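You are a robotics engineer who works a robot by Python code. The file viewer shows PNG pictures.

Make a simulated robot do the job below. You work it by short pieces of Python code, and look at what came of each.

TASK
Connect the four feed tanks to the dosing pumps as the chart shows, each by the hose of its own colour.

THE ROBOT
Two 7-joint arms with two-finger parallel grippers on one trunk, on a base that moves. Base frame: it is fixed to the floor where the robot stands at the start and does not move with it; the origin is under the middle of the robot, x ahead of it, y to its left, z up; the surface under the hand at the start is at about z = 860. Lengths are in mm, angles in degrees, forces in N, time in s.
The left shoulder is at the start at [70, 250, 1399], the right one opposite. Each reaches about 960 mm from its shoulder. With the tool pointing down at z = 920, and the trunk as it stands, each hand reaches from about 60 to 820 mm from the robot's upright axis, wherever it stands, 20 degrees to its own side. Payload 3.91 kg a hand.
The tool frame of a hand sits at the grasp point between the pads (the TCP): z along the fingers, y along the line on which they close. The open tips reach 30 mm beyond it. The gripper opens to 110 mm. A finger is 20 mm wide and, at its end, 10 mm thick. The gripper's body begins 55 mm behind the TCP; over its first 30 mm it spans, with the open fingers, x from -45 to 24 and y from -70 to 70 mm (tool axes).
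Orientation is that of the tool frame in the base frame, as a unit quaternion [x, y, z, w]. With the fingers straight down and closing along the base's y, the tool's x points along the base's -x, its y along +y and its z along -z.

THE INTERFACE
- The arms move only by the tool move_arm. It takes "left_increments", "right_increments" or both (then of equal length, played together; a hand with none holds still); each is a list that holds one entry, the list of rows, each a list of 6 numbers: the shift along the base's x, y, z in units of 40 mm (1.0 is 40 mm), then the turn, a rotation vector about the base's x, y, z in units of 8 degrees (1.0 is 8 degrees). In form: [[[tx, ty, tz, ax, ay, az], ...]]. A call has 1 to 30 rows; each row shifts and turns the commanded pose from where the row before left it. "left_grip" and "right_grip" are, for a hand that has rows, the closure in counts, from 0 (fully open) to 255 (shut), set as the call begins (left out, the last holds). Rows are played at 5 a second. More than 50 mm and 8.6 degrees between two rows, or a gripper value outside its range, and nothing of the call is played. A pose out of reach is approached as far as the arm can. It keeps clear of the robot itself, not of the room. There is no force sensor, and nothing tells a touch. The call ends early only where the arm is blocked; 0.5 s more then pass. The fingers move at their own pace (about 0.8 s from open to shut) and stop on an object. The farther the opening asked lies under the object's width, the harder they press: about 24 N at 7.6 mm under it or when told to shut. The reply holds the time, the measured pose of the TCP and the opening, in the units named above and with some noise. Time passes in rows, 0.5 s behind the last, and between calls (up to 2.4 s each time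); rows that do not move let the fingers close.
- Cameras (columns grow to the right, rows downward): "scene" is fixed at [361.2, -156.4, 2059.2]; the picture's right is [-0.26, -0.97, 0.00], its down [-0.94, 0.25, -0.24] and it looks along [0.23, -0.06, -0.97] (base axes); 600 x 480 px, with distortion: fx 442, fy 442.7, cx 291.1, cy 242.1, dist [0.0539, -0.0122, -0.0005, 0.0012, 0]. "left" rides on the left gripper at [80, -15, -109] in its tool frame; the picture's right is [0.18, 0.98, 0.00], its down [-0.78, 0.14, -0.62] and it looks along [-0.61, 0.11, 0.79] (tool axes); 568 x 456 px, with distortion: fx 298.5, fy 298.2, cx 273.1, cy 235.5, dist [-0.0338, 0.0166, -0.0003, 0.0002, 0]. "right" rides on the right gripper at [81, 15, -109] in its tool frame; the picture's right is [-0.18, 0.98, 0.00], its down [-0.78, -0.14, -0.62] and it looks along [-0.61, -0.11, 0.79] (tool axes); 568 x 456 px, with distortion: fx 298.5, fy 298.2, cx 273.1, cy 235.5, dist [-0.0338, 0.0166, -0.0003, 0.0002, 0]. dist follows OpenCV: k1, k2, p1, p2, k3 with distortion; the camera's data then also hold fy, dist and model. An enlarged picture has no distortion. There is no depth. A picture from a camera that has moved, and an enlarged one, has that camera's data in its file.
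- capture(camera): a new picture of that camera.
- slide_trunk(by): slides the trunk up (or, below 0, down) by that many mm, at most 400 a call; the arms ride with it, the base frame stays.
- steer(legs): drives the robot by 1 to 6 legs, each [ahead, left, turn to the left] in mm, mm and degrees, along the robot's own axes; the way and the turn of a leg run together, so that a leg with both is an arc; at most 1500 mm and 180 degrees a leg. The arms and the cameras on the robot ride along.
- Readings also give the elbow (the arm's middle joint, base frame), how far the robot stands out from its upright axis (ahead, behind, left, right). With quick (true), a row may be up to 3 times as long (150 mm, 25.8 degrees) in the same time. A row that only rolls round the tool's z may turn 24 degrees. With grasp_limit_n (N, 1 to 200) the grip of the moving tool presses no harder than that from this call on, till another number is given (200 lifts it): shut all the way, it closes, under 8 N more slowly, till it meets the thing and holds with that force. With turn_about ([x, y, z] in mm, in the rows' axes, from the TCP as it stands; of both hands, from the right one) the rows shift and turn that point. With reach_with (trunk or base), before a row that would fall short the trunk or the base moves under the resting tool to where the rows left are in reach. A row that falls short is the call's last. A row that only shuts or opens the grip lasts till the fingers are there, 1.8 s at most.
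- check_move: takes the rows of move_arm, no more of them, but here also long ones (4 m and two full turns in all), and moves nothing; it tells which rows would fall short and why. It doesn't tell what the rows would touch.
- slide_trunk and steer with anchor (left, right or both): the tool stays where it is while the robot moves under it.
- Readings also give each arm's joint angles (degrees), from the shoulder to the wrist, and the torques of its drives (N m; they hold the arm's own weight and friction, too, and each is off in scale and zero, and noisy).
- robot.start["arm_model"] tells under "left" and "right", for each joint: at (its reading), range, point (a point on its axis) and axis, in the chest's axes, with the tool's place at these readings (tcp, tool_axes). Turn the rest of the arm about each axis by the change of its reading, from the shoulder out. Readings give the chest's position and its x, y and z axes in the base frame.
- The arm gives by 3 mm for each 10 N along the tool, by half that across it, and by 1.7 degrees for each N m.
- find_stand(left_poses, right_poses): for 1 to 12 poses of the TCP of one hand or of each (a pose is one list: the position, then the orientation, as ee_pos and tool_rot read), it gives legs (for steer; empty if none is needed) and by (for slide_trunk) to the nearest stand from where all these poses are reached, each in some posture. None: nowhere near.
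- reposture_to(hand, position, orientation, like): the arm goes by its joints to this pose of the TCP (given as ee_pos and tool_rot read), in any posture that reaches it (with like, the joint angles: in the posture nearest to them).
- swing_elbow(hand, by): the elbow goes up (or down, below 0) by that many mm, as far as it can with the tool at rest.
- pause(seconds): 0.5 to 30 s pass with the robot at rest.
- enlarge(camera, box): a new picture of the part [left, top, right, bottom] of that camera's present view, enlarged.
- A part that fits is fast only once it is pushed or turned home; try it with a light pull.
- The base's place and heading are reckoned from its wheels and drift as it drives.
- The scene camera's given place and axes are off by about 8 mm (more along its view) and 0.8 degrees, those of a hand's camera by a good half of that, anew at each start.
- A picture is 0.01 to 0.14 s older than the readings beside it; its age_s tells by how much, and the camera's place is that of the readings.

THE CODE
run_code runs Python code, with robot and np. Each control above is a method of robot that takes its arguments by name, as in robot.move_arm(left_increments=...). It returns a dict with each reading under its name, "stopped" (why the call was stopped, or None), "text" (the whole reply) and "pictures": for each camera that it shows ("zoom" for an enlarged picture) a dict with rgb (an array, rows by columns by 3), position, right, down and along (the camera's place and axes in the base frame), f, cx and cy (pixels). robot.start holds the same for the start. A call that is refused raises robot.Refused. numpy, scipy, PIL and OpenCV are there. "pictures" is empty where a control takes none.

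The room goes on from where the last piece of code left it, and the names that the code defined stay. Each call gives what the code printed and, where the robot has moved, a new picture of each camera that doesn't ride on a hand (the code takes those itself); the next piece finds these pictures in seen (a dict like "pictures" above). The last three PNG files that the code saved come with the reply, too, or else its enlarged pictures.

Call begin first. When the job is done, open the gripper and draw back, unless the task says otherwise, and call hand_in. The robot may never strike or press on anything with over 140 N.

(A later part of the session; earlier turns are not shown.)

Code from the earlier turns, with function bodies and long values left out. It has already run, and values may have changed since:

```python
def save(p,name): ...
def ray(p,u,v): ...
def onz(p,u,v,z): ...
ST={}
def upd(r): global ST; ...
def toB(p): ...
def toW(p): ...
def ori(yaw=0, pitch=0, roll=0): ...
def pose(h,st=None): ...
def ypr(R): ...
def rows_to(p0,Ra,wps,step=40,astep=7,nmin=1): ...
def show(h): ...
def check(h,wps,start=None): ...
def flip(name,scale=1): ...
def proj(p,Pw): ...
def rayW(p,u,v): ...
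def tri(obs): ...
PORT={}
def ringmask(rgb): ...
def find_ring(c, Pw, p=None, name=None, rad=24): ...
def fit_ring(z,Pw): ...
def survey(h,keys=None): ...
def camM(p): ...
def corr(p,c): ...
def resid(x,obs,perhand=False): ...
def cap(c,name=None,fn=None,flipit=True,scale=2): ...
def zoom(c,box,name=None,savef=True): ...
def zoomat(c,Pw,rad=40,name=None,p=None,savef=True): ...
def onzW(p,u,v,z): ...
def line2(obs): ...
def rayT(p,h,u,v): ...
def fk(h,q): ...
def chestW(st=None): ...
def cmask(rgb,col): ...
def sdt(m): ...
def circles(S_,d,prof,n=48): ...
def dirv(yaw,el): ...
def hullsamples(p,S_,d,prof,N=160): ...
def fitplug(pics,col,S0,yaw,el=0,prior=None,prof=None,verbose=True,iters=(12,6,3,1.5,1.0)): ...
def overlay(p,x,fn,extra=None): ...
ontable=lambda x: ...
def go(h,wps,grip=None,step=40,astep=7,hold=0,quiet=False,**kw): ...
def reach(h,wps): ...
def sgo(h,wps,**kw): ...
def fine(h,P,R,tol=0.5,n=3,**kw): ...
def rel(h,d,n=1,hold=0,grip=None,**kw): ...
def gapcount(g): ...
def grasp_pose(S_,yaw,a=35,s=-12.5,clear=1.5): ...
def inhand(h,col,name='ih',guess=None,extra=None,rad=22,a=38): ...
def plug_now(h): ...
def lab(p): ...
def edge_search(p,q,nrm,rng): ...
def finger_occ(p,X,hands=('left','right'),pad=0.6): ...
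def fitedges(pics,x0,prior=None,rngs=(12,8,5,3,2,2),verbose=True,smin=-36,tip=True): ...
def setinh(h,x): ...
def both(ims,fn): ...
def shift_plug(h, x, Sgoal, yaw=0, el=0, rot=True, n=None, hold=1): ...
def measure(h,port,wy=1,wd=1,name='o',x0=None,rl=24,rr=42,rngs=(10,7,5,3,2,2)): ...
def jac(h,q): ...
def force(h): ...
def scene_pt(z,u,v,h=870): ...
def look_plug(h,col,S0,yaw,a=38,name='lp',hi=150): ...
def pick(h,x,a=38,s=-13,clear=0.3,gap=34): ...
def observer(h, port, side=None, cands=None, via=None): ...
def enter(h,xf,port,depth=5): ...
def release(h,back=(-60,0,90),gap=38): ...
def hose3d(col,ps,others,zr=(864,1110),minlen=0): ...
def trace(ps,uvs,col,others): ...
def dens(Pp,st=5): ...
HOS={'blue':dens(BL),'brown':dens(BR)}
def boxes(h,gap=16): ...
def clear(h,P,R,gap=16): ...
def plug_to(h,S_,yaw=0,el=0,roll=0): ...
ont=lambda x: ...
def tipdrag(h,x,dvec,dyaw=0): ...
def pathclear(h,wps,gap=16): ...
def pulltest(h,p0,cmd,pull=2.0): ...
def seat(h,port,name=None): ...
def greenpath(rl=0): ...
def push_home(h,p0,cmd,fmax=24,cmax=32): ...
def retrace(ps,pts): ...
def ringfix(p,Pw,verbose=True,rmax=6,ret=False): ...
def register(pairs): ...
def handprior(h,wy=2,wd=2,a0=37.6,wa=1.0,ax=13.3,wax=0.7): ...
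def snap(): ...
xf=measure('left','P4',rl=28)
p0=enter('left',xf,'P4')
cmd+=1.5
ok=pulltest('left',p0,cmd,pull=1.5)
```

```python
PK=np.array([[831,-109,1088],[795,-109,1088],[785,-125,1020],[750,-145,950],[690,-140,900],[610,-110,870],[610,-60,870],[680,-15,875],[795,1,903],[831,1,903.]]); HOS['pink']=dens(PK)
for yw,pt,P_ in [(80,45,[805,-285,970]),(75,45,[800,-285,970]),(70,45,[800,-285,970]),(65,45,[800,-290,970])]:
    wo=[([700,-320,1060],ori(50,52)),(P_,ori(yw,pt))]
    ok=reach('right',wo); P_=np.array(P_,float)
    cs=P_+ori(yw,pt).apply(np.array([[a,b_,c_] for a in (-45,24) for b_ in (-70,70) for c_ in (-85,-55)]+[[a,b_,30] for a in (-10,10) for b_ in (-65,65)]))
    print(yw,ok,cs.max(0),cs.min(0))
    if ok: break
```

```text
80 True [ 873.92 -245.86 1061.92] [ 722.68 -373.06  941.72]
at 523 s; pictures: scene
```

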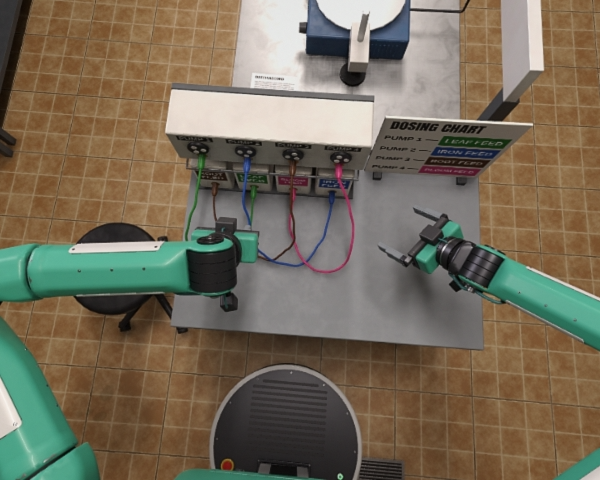

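```python
sgo('right',wo,step=20,astep=4,hold=2)
p=cap('right')
a=zoomat('right',PORT['T4']-[12,0,0],30,savef=False); b_=zoomat('right',PORT['T2']-[12,0,0],30,savef=False)
both([a['rgb'][::-1,::-1],b_['rgb'][::-1,::-1]],'o.png')
both([seat('right','T4'),seat('right','T3')],'o1.png')
wo2=[([800,-285,1140],ori(78,48))]
if reach('right',wo2):
    sgo('right',wo2,step=20,hold=2)
    a=zoomat('right',PORT['P4']-[12,0,0],30,savef=False); b_=zoomat('right',PORT['P2']-[12,0,0],30,savef=False)
    both([a['rgb'][::-1,::-1],b_['rgb'][::-1,::-1]],'o2.png')
    for k in ['P4','P3','P2','P1']: seat('right',k)
```

```text
right W [ 804.9 -284.1  975.3] ypr [79.9 45.2  0. ] gap 109.8 q [84.8, 22.4, -147.8, 43.5, -162.8, -53.6, -114.6] elbow [ 484. -423. 1345.] t 527.1
ring not found
 edge fit [ 830.38 -108.9   903.11    0.21   -0.6 ] [(119, 0.34)]
T4 gap 1.32
ring not found
 edge fit [829.72   0.79 902.99   0.15   0.14] [(129, 0.81)]
T3 gap 1.98
right hand would fall short: row 1, 2 (row 1: joint 3, 5 at its end (1 is at the shoulder); short by 33.0 mm and 1.0 degrees; another posture of the arm reaches the last pose; with reach_with the robot looks for a place from which the rows are in reach)
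at 527 s; pictures: scene, o.png, o1.png
```

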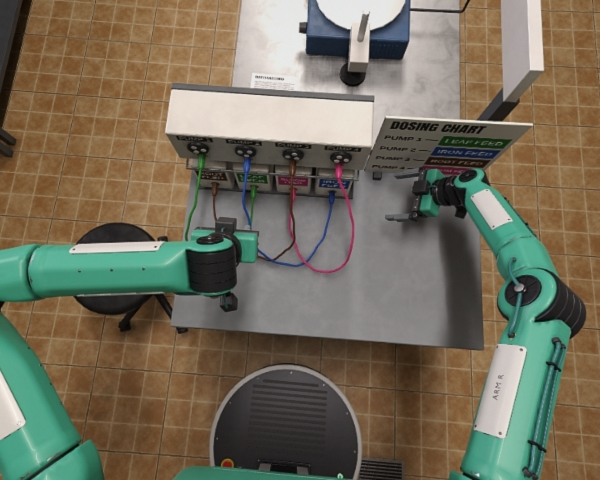

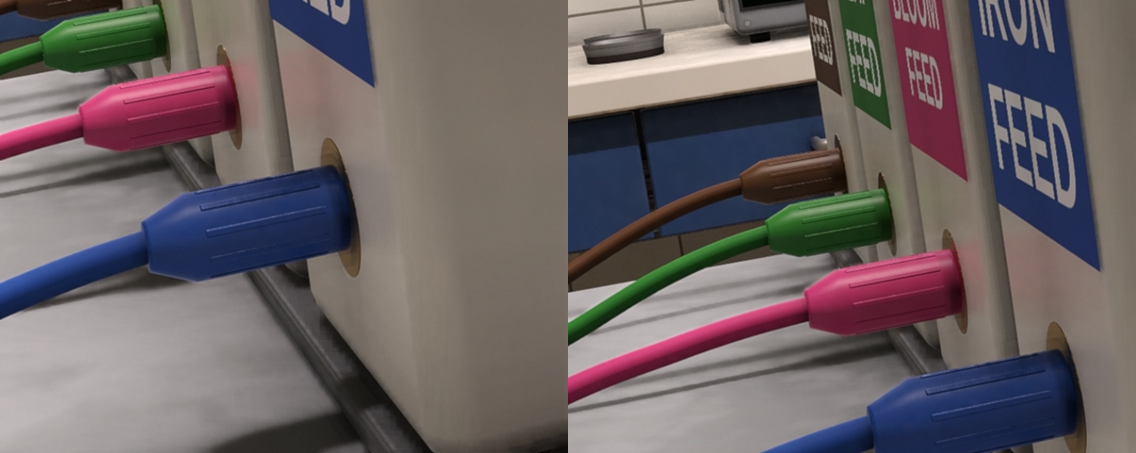

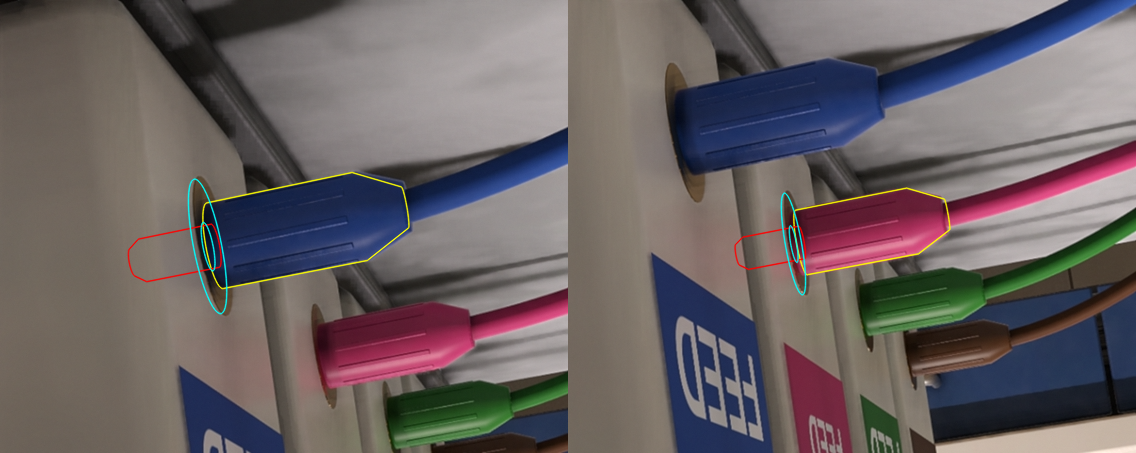

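```python
sgo('right',([710,-320,1060],ori(50,52)),step=20,astep=4)
done=False
for yw,pt,P_ in [(75,45,[800,-285,1140]),(68,42,[805,-285,1150]),(60,40,[815,-290,1155]),(55,40,[815,-290,1155])]:
    wo=[(P_,ori(yw,pt))]
    cs=np.array(P_)+ori(yw,pt).apply(np.array([[a,b_,c_] for a in (-45,24) for b_ in (-70,70) for c_ in (-85,-55)]+[[a,b_,30] for a in (-10,10) for b_ in (-65,65)]))
    if cs.max(0)[0]<885 and reach('right',wo): done=True; break
print(done,yw,cs.max(0))
if done:
    sgo('right',wo,step=20,astep=4,hold=2)
    a=zoomat('right',PORT['P4']-[12,0,0],30,savef=False); b_=zoomat('right',PORT['P2']-[12,0,0],30,savef=False); c_=zoomat('right',PORT['P3']-[12,0,0],30,savef=False)
    both([a['rgb'][::-1,::-1],c_['rgb'][::-1,::-1],b_['rgb'][::-1,::-1]],'o2.png')
    for k in ['P4','P3','P2','P1']: seat('right',k)
```

```text
right W [ 707.  -322.7 1058.8] ypr [50.2 51.8 -0.1] gap 109.8 q [101.0, 50.6, -141.3, 93.1, -154.0, -11.7, -118.8] elbow [ 379. -580. 1430.] t 529.2
right hand would fall short: row 1, 2 (row 1: joint 3, 5 at its end (1 is at the shoulder); short by 10.0 mm and 2.0 degrees; another posture of the arm reaches the last pose; with reach_with the robot looks for a place from which the rows are in reach)
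right hand would fall short: row 1, 2 (row 1: joint 3, 5 at its end (1 is at the shoulder); short by 19.0 mm and 3.0 degrees; another posture of the arm reaches the last pose; with reach_with the robot looks for a place from which the rows are in reach)
right hand would fall short: row 1, 2 (row 1: joint 3, 5 at its end (1 is at the shoulder); short by 24.0 mm and 3.0 degrees; another posture of the arm reaches the last pose; with reach_with the robot looks for a place from which the rows are in reach)
right hand would fall short: row 1, 2 (row 1: joint 3, 5 at its end (1 is at the shoulder); short by 21.0 mm and 2.0 degrees; another posture of the arm reaches the last pose; with reach_with the robot looks for a place from which the rows are in reach)
False 55 [ 883.7  -230.65 1249.04]
at 529 s; pictures: scene
```

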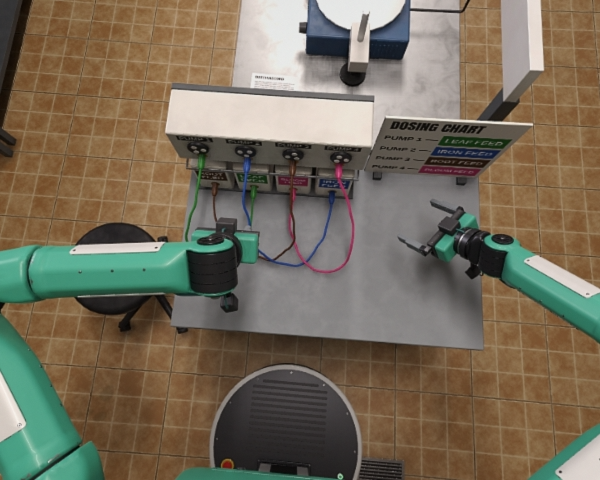

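```python
done=False
for yw,pt,P_ in [(78,62,[800,-285,1115]),(72,68,[805,-285,1125]),(65,70,[810,-290,1125]),(75,75,[795,-285,1135]),(60,65,[810,-290,1125])]:
    wo=[(P_,ori(yw,pt))]
    cs=np.array(P_)+ori(yw,pt).apply(np.array([[a,b_,c_] for a in (-45,24) for b_ in (-70,70) for c_ in (-85,-55)]+[[a,b_,30] for a in (-10,10) for b_ in (-65,65)]))
    if cs.max(0)[0]<885 and reach('right',wo): done=True; break
print(done,yw,cs.max(0))
if done:
    sgo('right',wo,step=20,astep=4,hold=2)
    a=zoomat('right',PORT['P4']-[12,0,0],30,savef=False); b_=zoomat('right',PORT['P2']-[12,0,0],30,savef=False); c_=zoomat('right',PORT['P3']-[12,0,0],30,savef=False)
    both([a['rgb'][::-1,::-1],c_['rgb'][::-1,::-1],b_['rgb'][::-1,::-1]],'o2.png')
    for k in ['P4','P3','P2','P1']: seat('right',k)
```

```text
True 78 [ 870.06 -240.98 1194.64]
right W [ 801.8 -283.  1113.6] ypr [77.8 61.7  0. ] gap 109.8 q [96.2, 32.6, -142.2, 58.4, -156.8, -56.2, -116.7] elbow [ 459. -485. 1417.] t 532.1
 edge fit [ 829.97 -108.91 1088.39   -0.     -0.92] [(129, 1.02)]
P4 gap 1.73
ring not found
 edge fit [ 830.46    0.8  1087.73    0.01   -0.35] [(126, 1.14)]
P3 gap 1.24
ring not found
 edge fit [ 830.88  110.6  1088.73    0.01    0.83] [(105, 0.8)]
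P2 gap 0.82
ring not found
 edge fit [ 831.1   220.5  1088.55    0.01    1.69] [(104, 1.29)]
P1 gap 0.60
at 532 s; pictures: scene, o2.png
```

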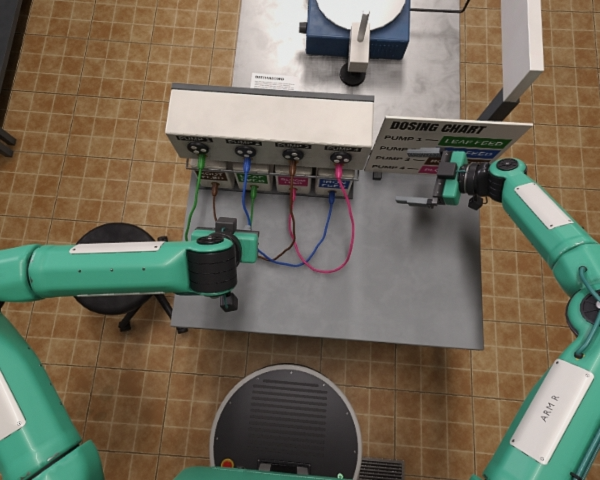

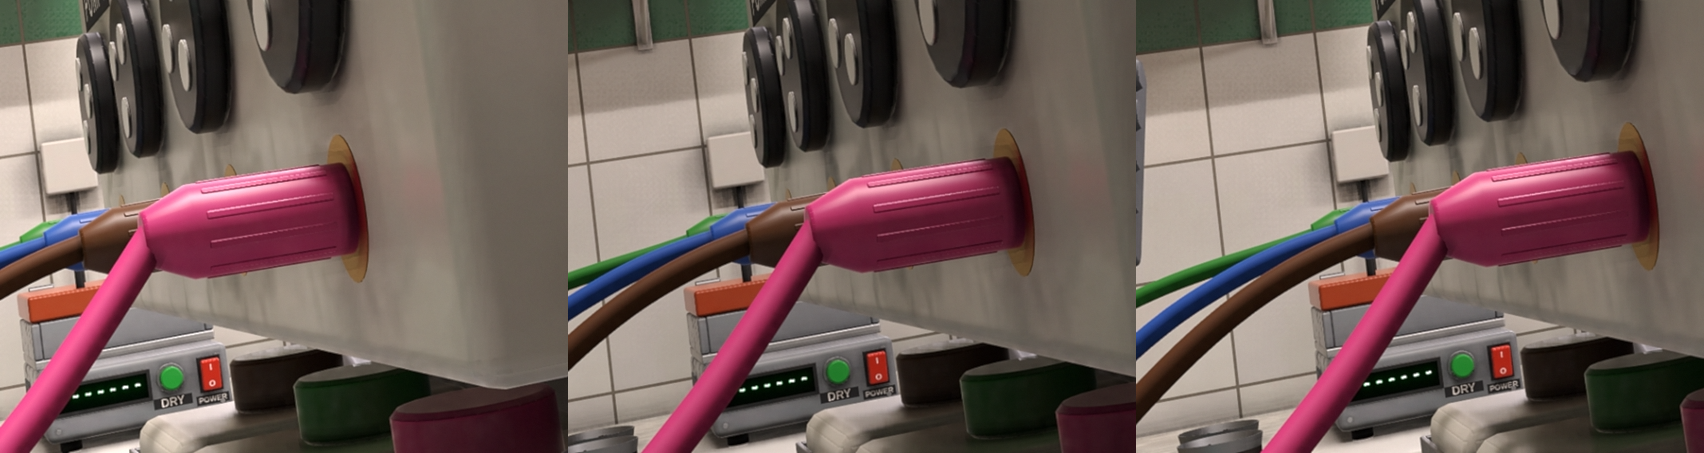

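```python
done=False
for yw,pt,P_ in [(78,74,[795,-285,1075]),(78,70,[795,-285,1070]),(78,58,[795,-285,1170])]:
    wo=[(P_,ori(yw,pt))]
    if reach('right',wo): done=True; break
if done:
    sgo('right',wo,step=20,astep=4,hold=2)
    a=zoomat('right',PORT['P3']-[12,0,0],30,savef=False); b_=zoomat('right',PORT['P2']-[12,0,0],30,savef=False)
    both([a['rgb'][::-1,::-1],b_['rgb'][::-1,::-1]],'o2.png')
```

```text
right W [ 793.7 -285.2 1074.9] ypr [78.  74.6 -0.2] gap 109.8 q [84.7, 33.5, -133.5, 51.2, -150.5, -64.4, -125.3] elbow [ 453. -489. 1349.] t 533.4
at 533 s; pictures: scene, o2.png
```

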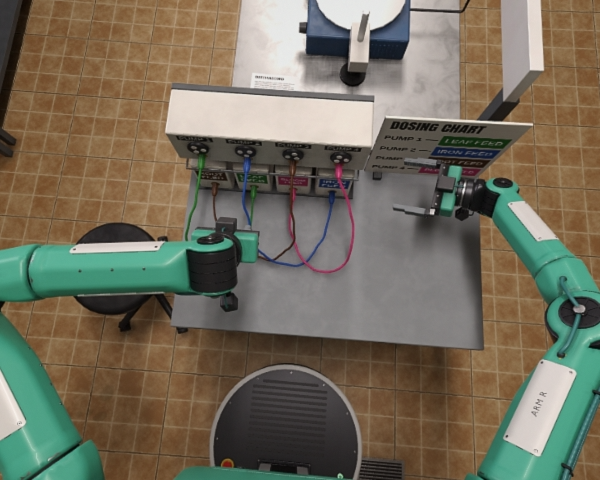

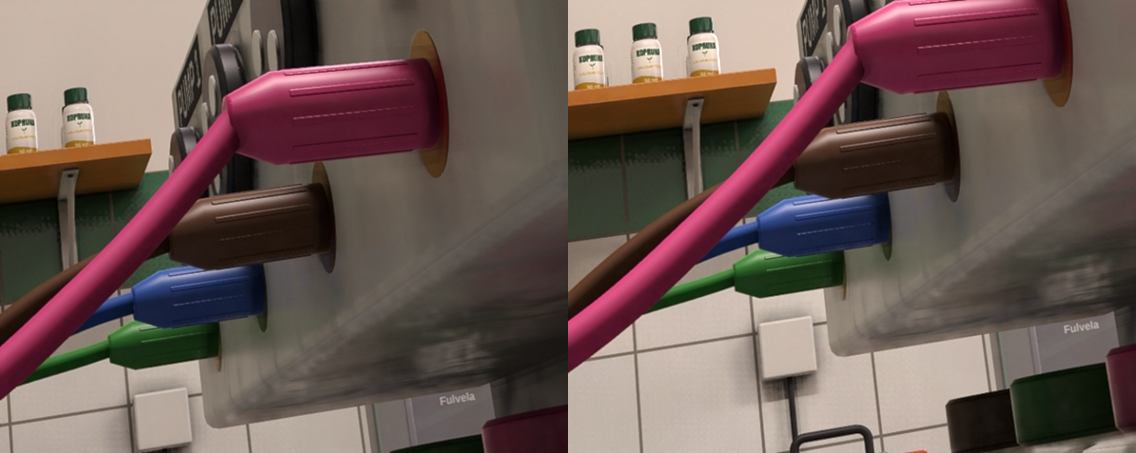

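```python
for wr in [[([720,-330,1075],ori(55,60)),([640,-380,1100],ori(20,50)),([500,-400,1180],ori(0,35))],[([720,-330,1075],ori(50,65)),([640,-340,1100],ori(25,60)),([520,-350,1160],ori(10,45))],[([680,-340,1075],ori(55,60)),([560,-340,1100],ori(40,55))]]:
    if reach('right',wr): break
sgo('right',wr,step=25,astep=4,grip=0)
sgo('left',([500,360,1230],ori(0,30)),grip=0)
r=upd(robot.pause(seconds=5)); print(ST['left_finger_gap'],ST['right_finger_gap'])
z=zoom('scene',[150,90,550,370],'fin')
z=zoom('scene',[175,130,375,290],'fin2')
```

```text
right W [ 499.8 -398.4 1182.5] ypr [ 0.1 34.6  0.4] gap 109.8 q [95.6, 87.5, -106.5, 140.2, -128.5, 63.2, -118.3] elbow [ 149. -675. 1389.] t 539.4
left W [ 502.   359.5 1228.7] ypr [-0.1 30.  -0.2] gap 109.5 q [88.4, 91.0, -89.4, 138.4, -113.9, 69.5, -127.6] elbow [ 142.  623. 1399.] t 541.7
109.5 109.8
at 547 s; pictures: scene, fin.png, fin2.png
```

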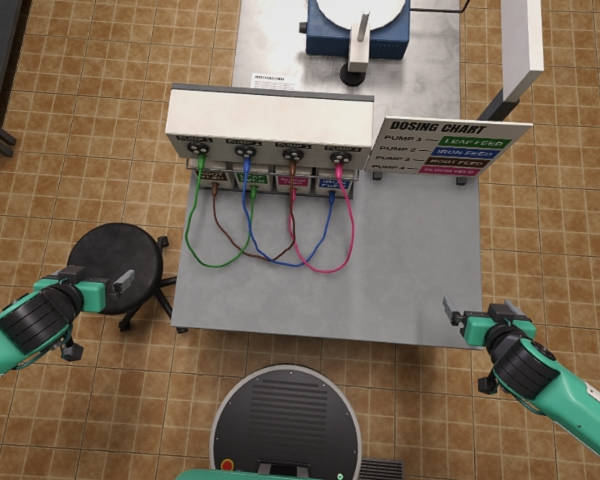

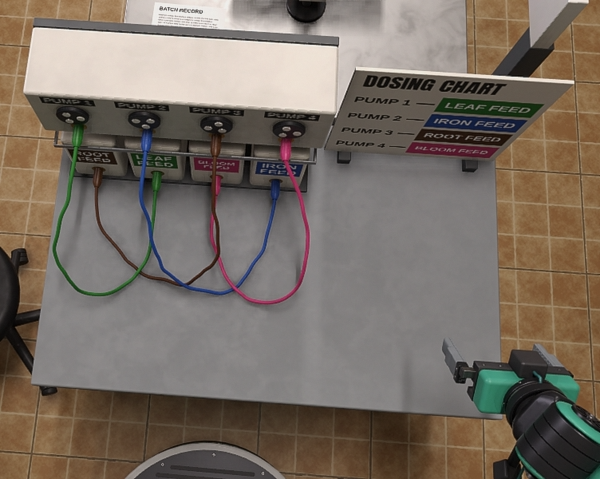

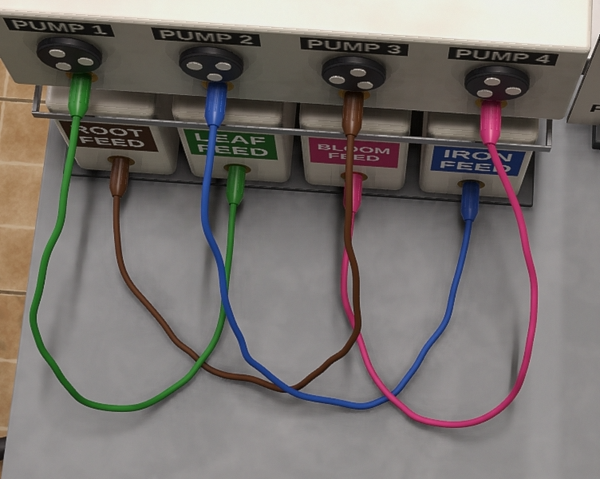

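Request:
hand_in()

```text
Handed in.
```

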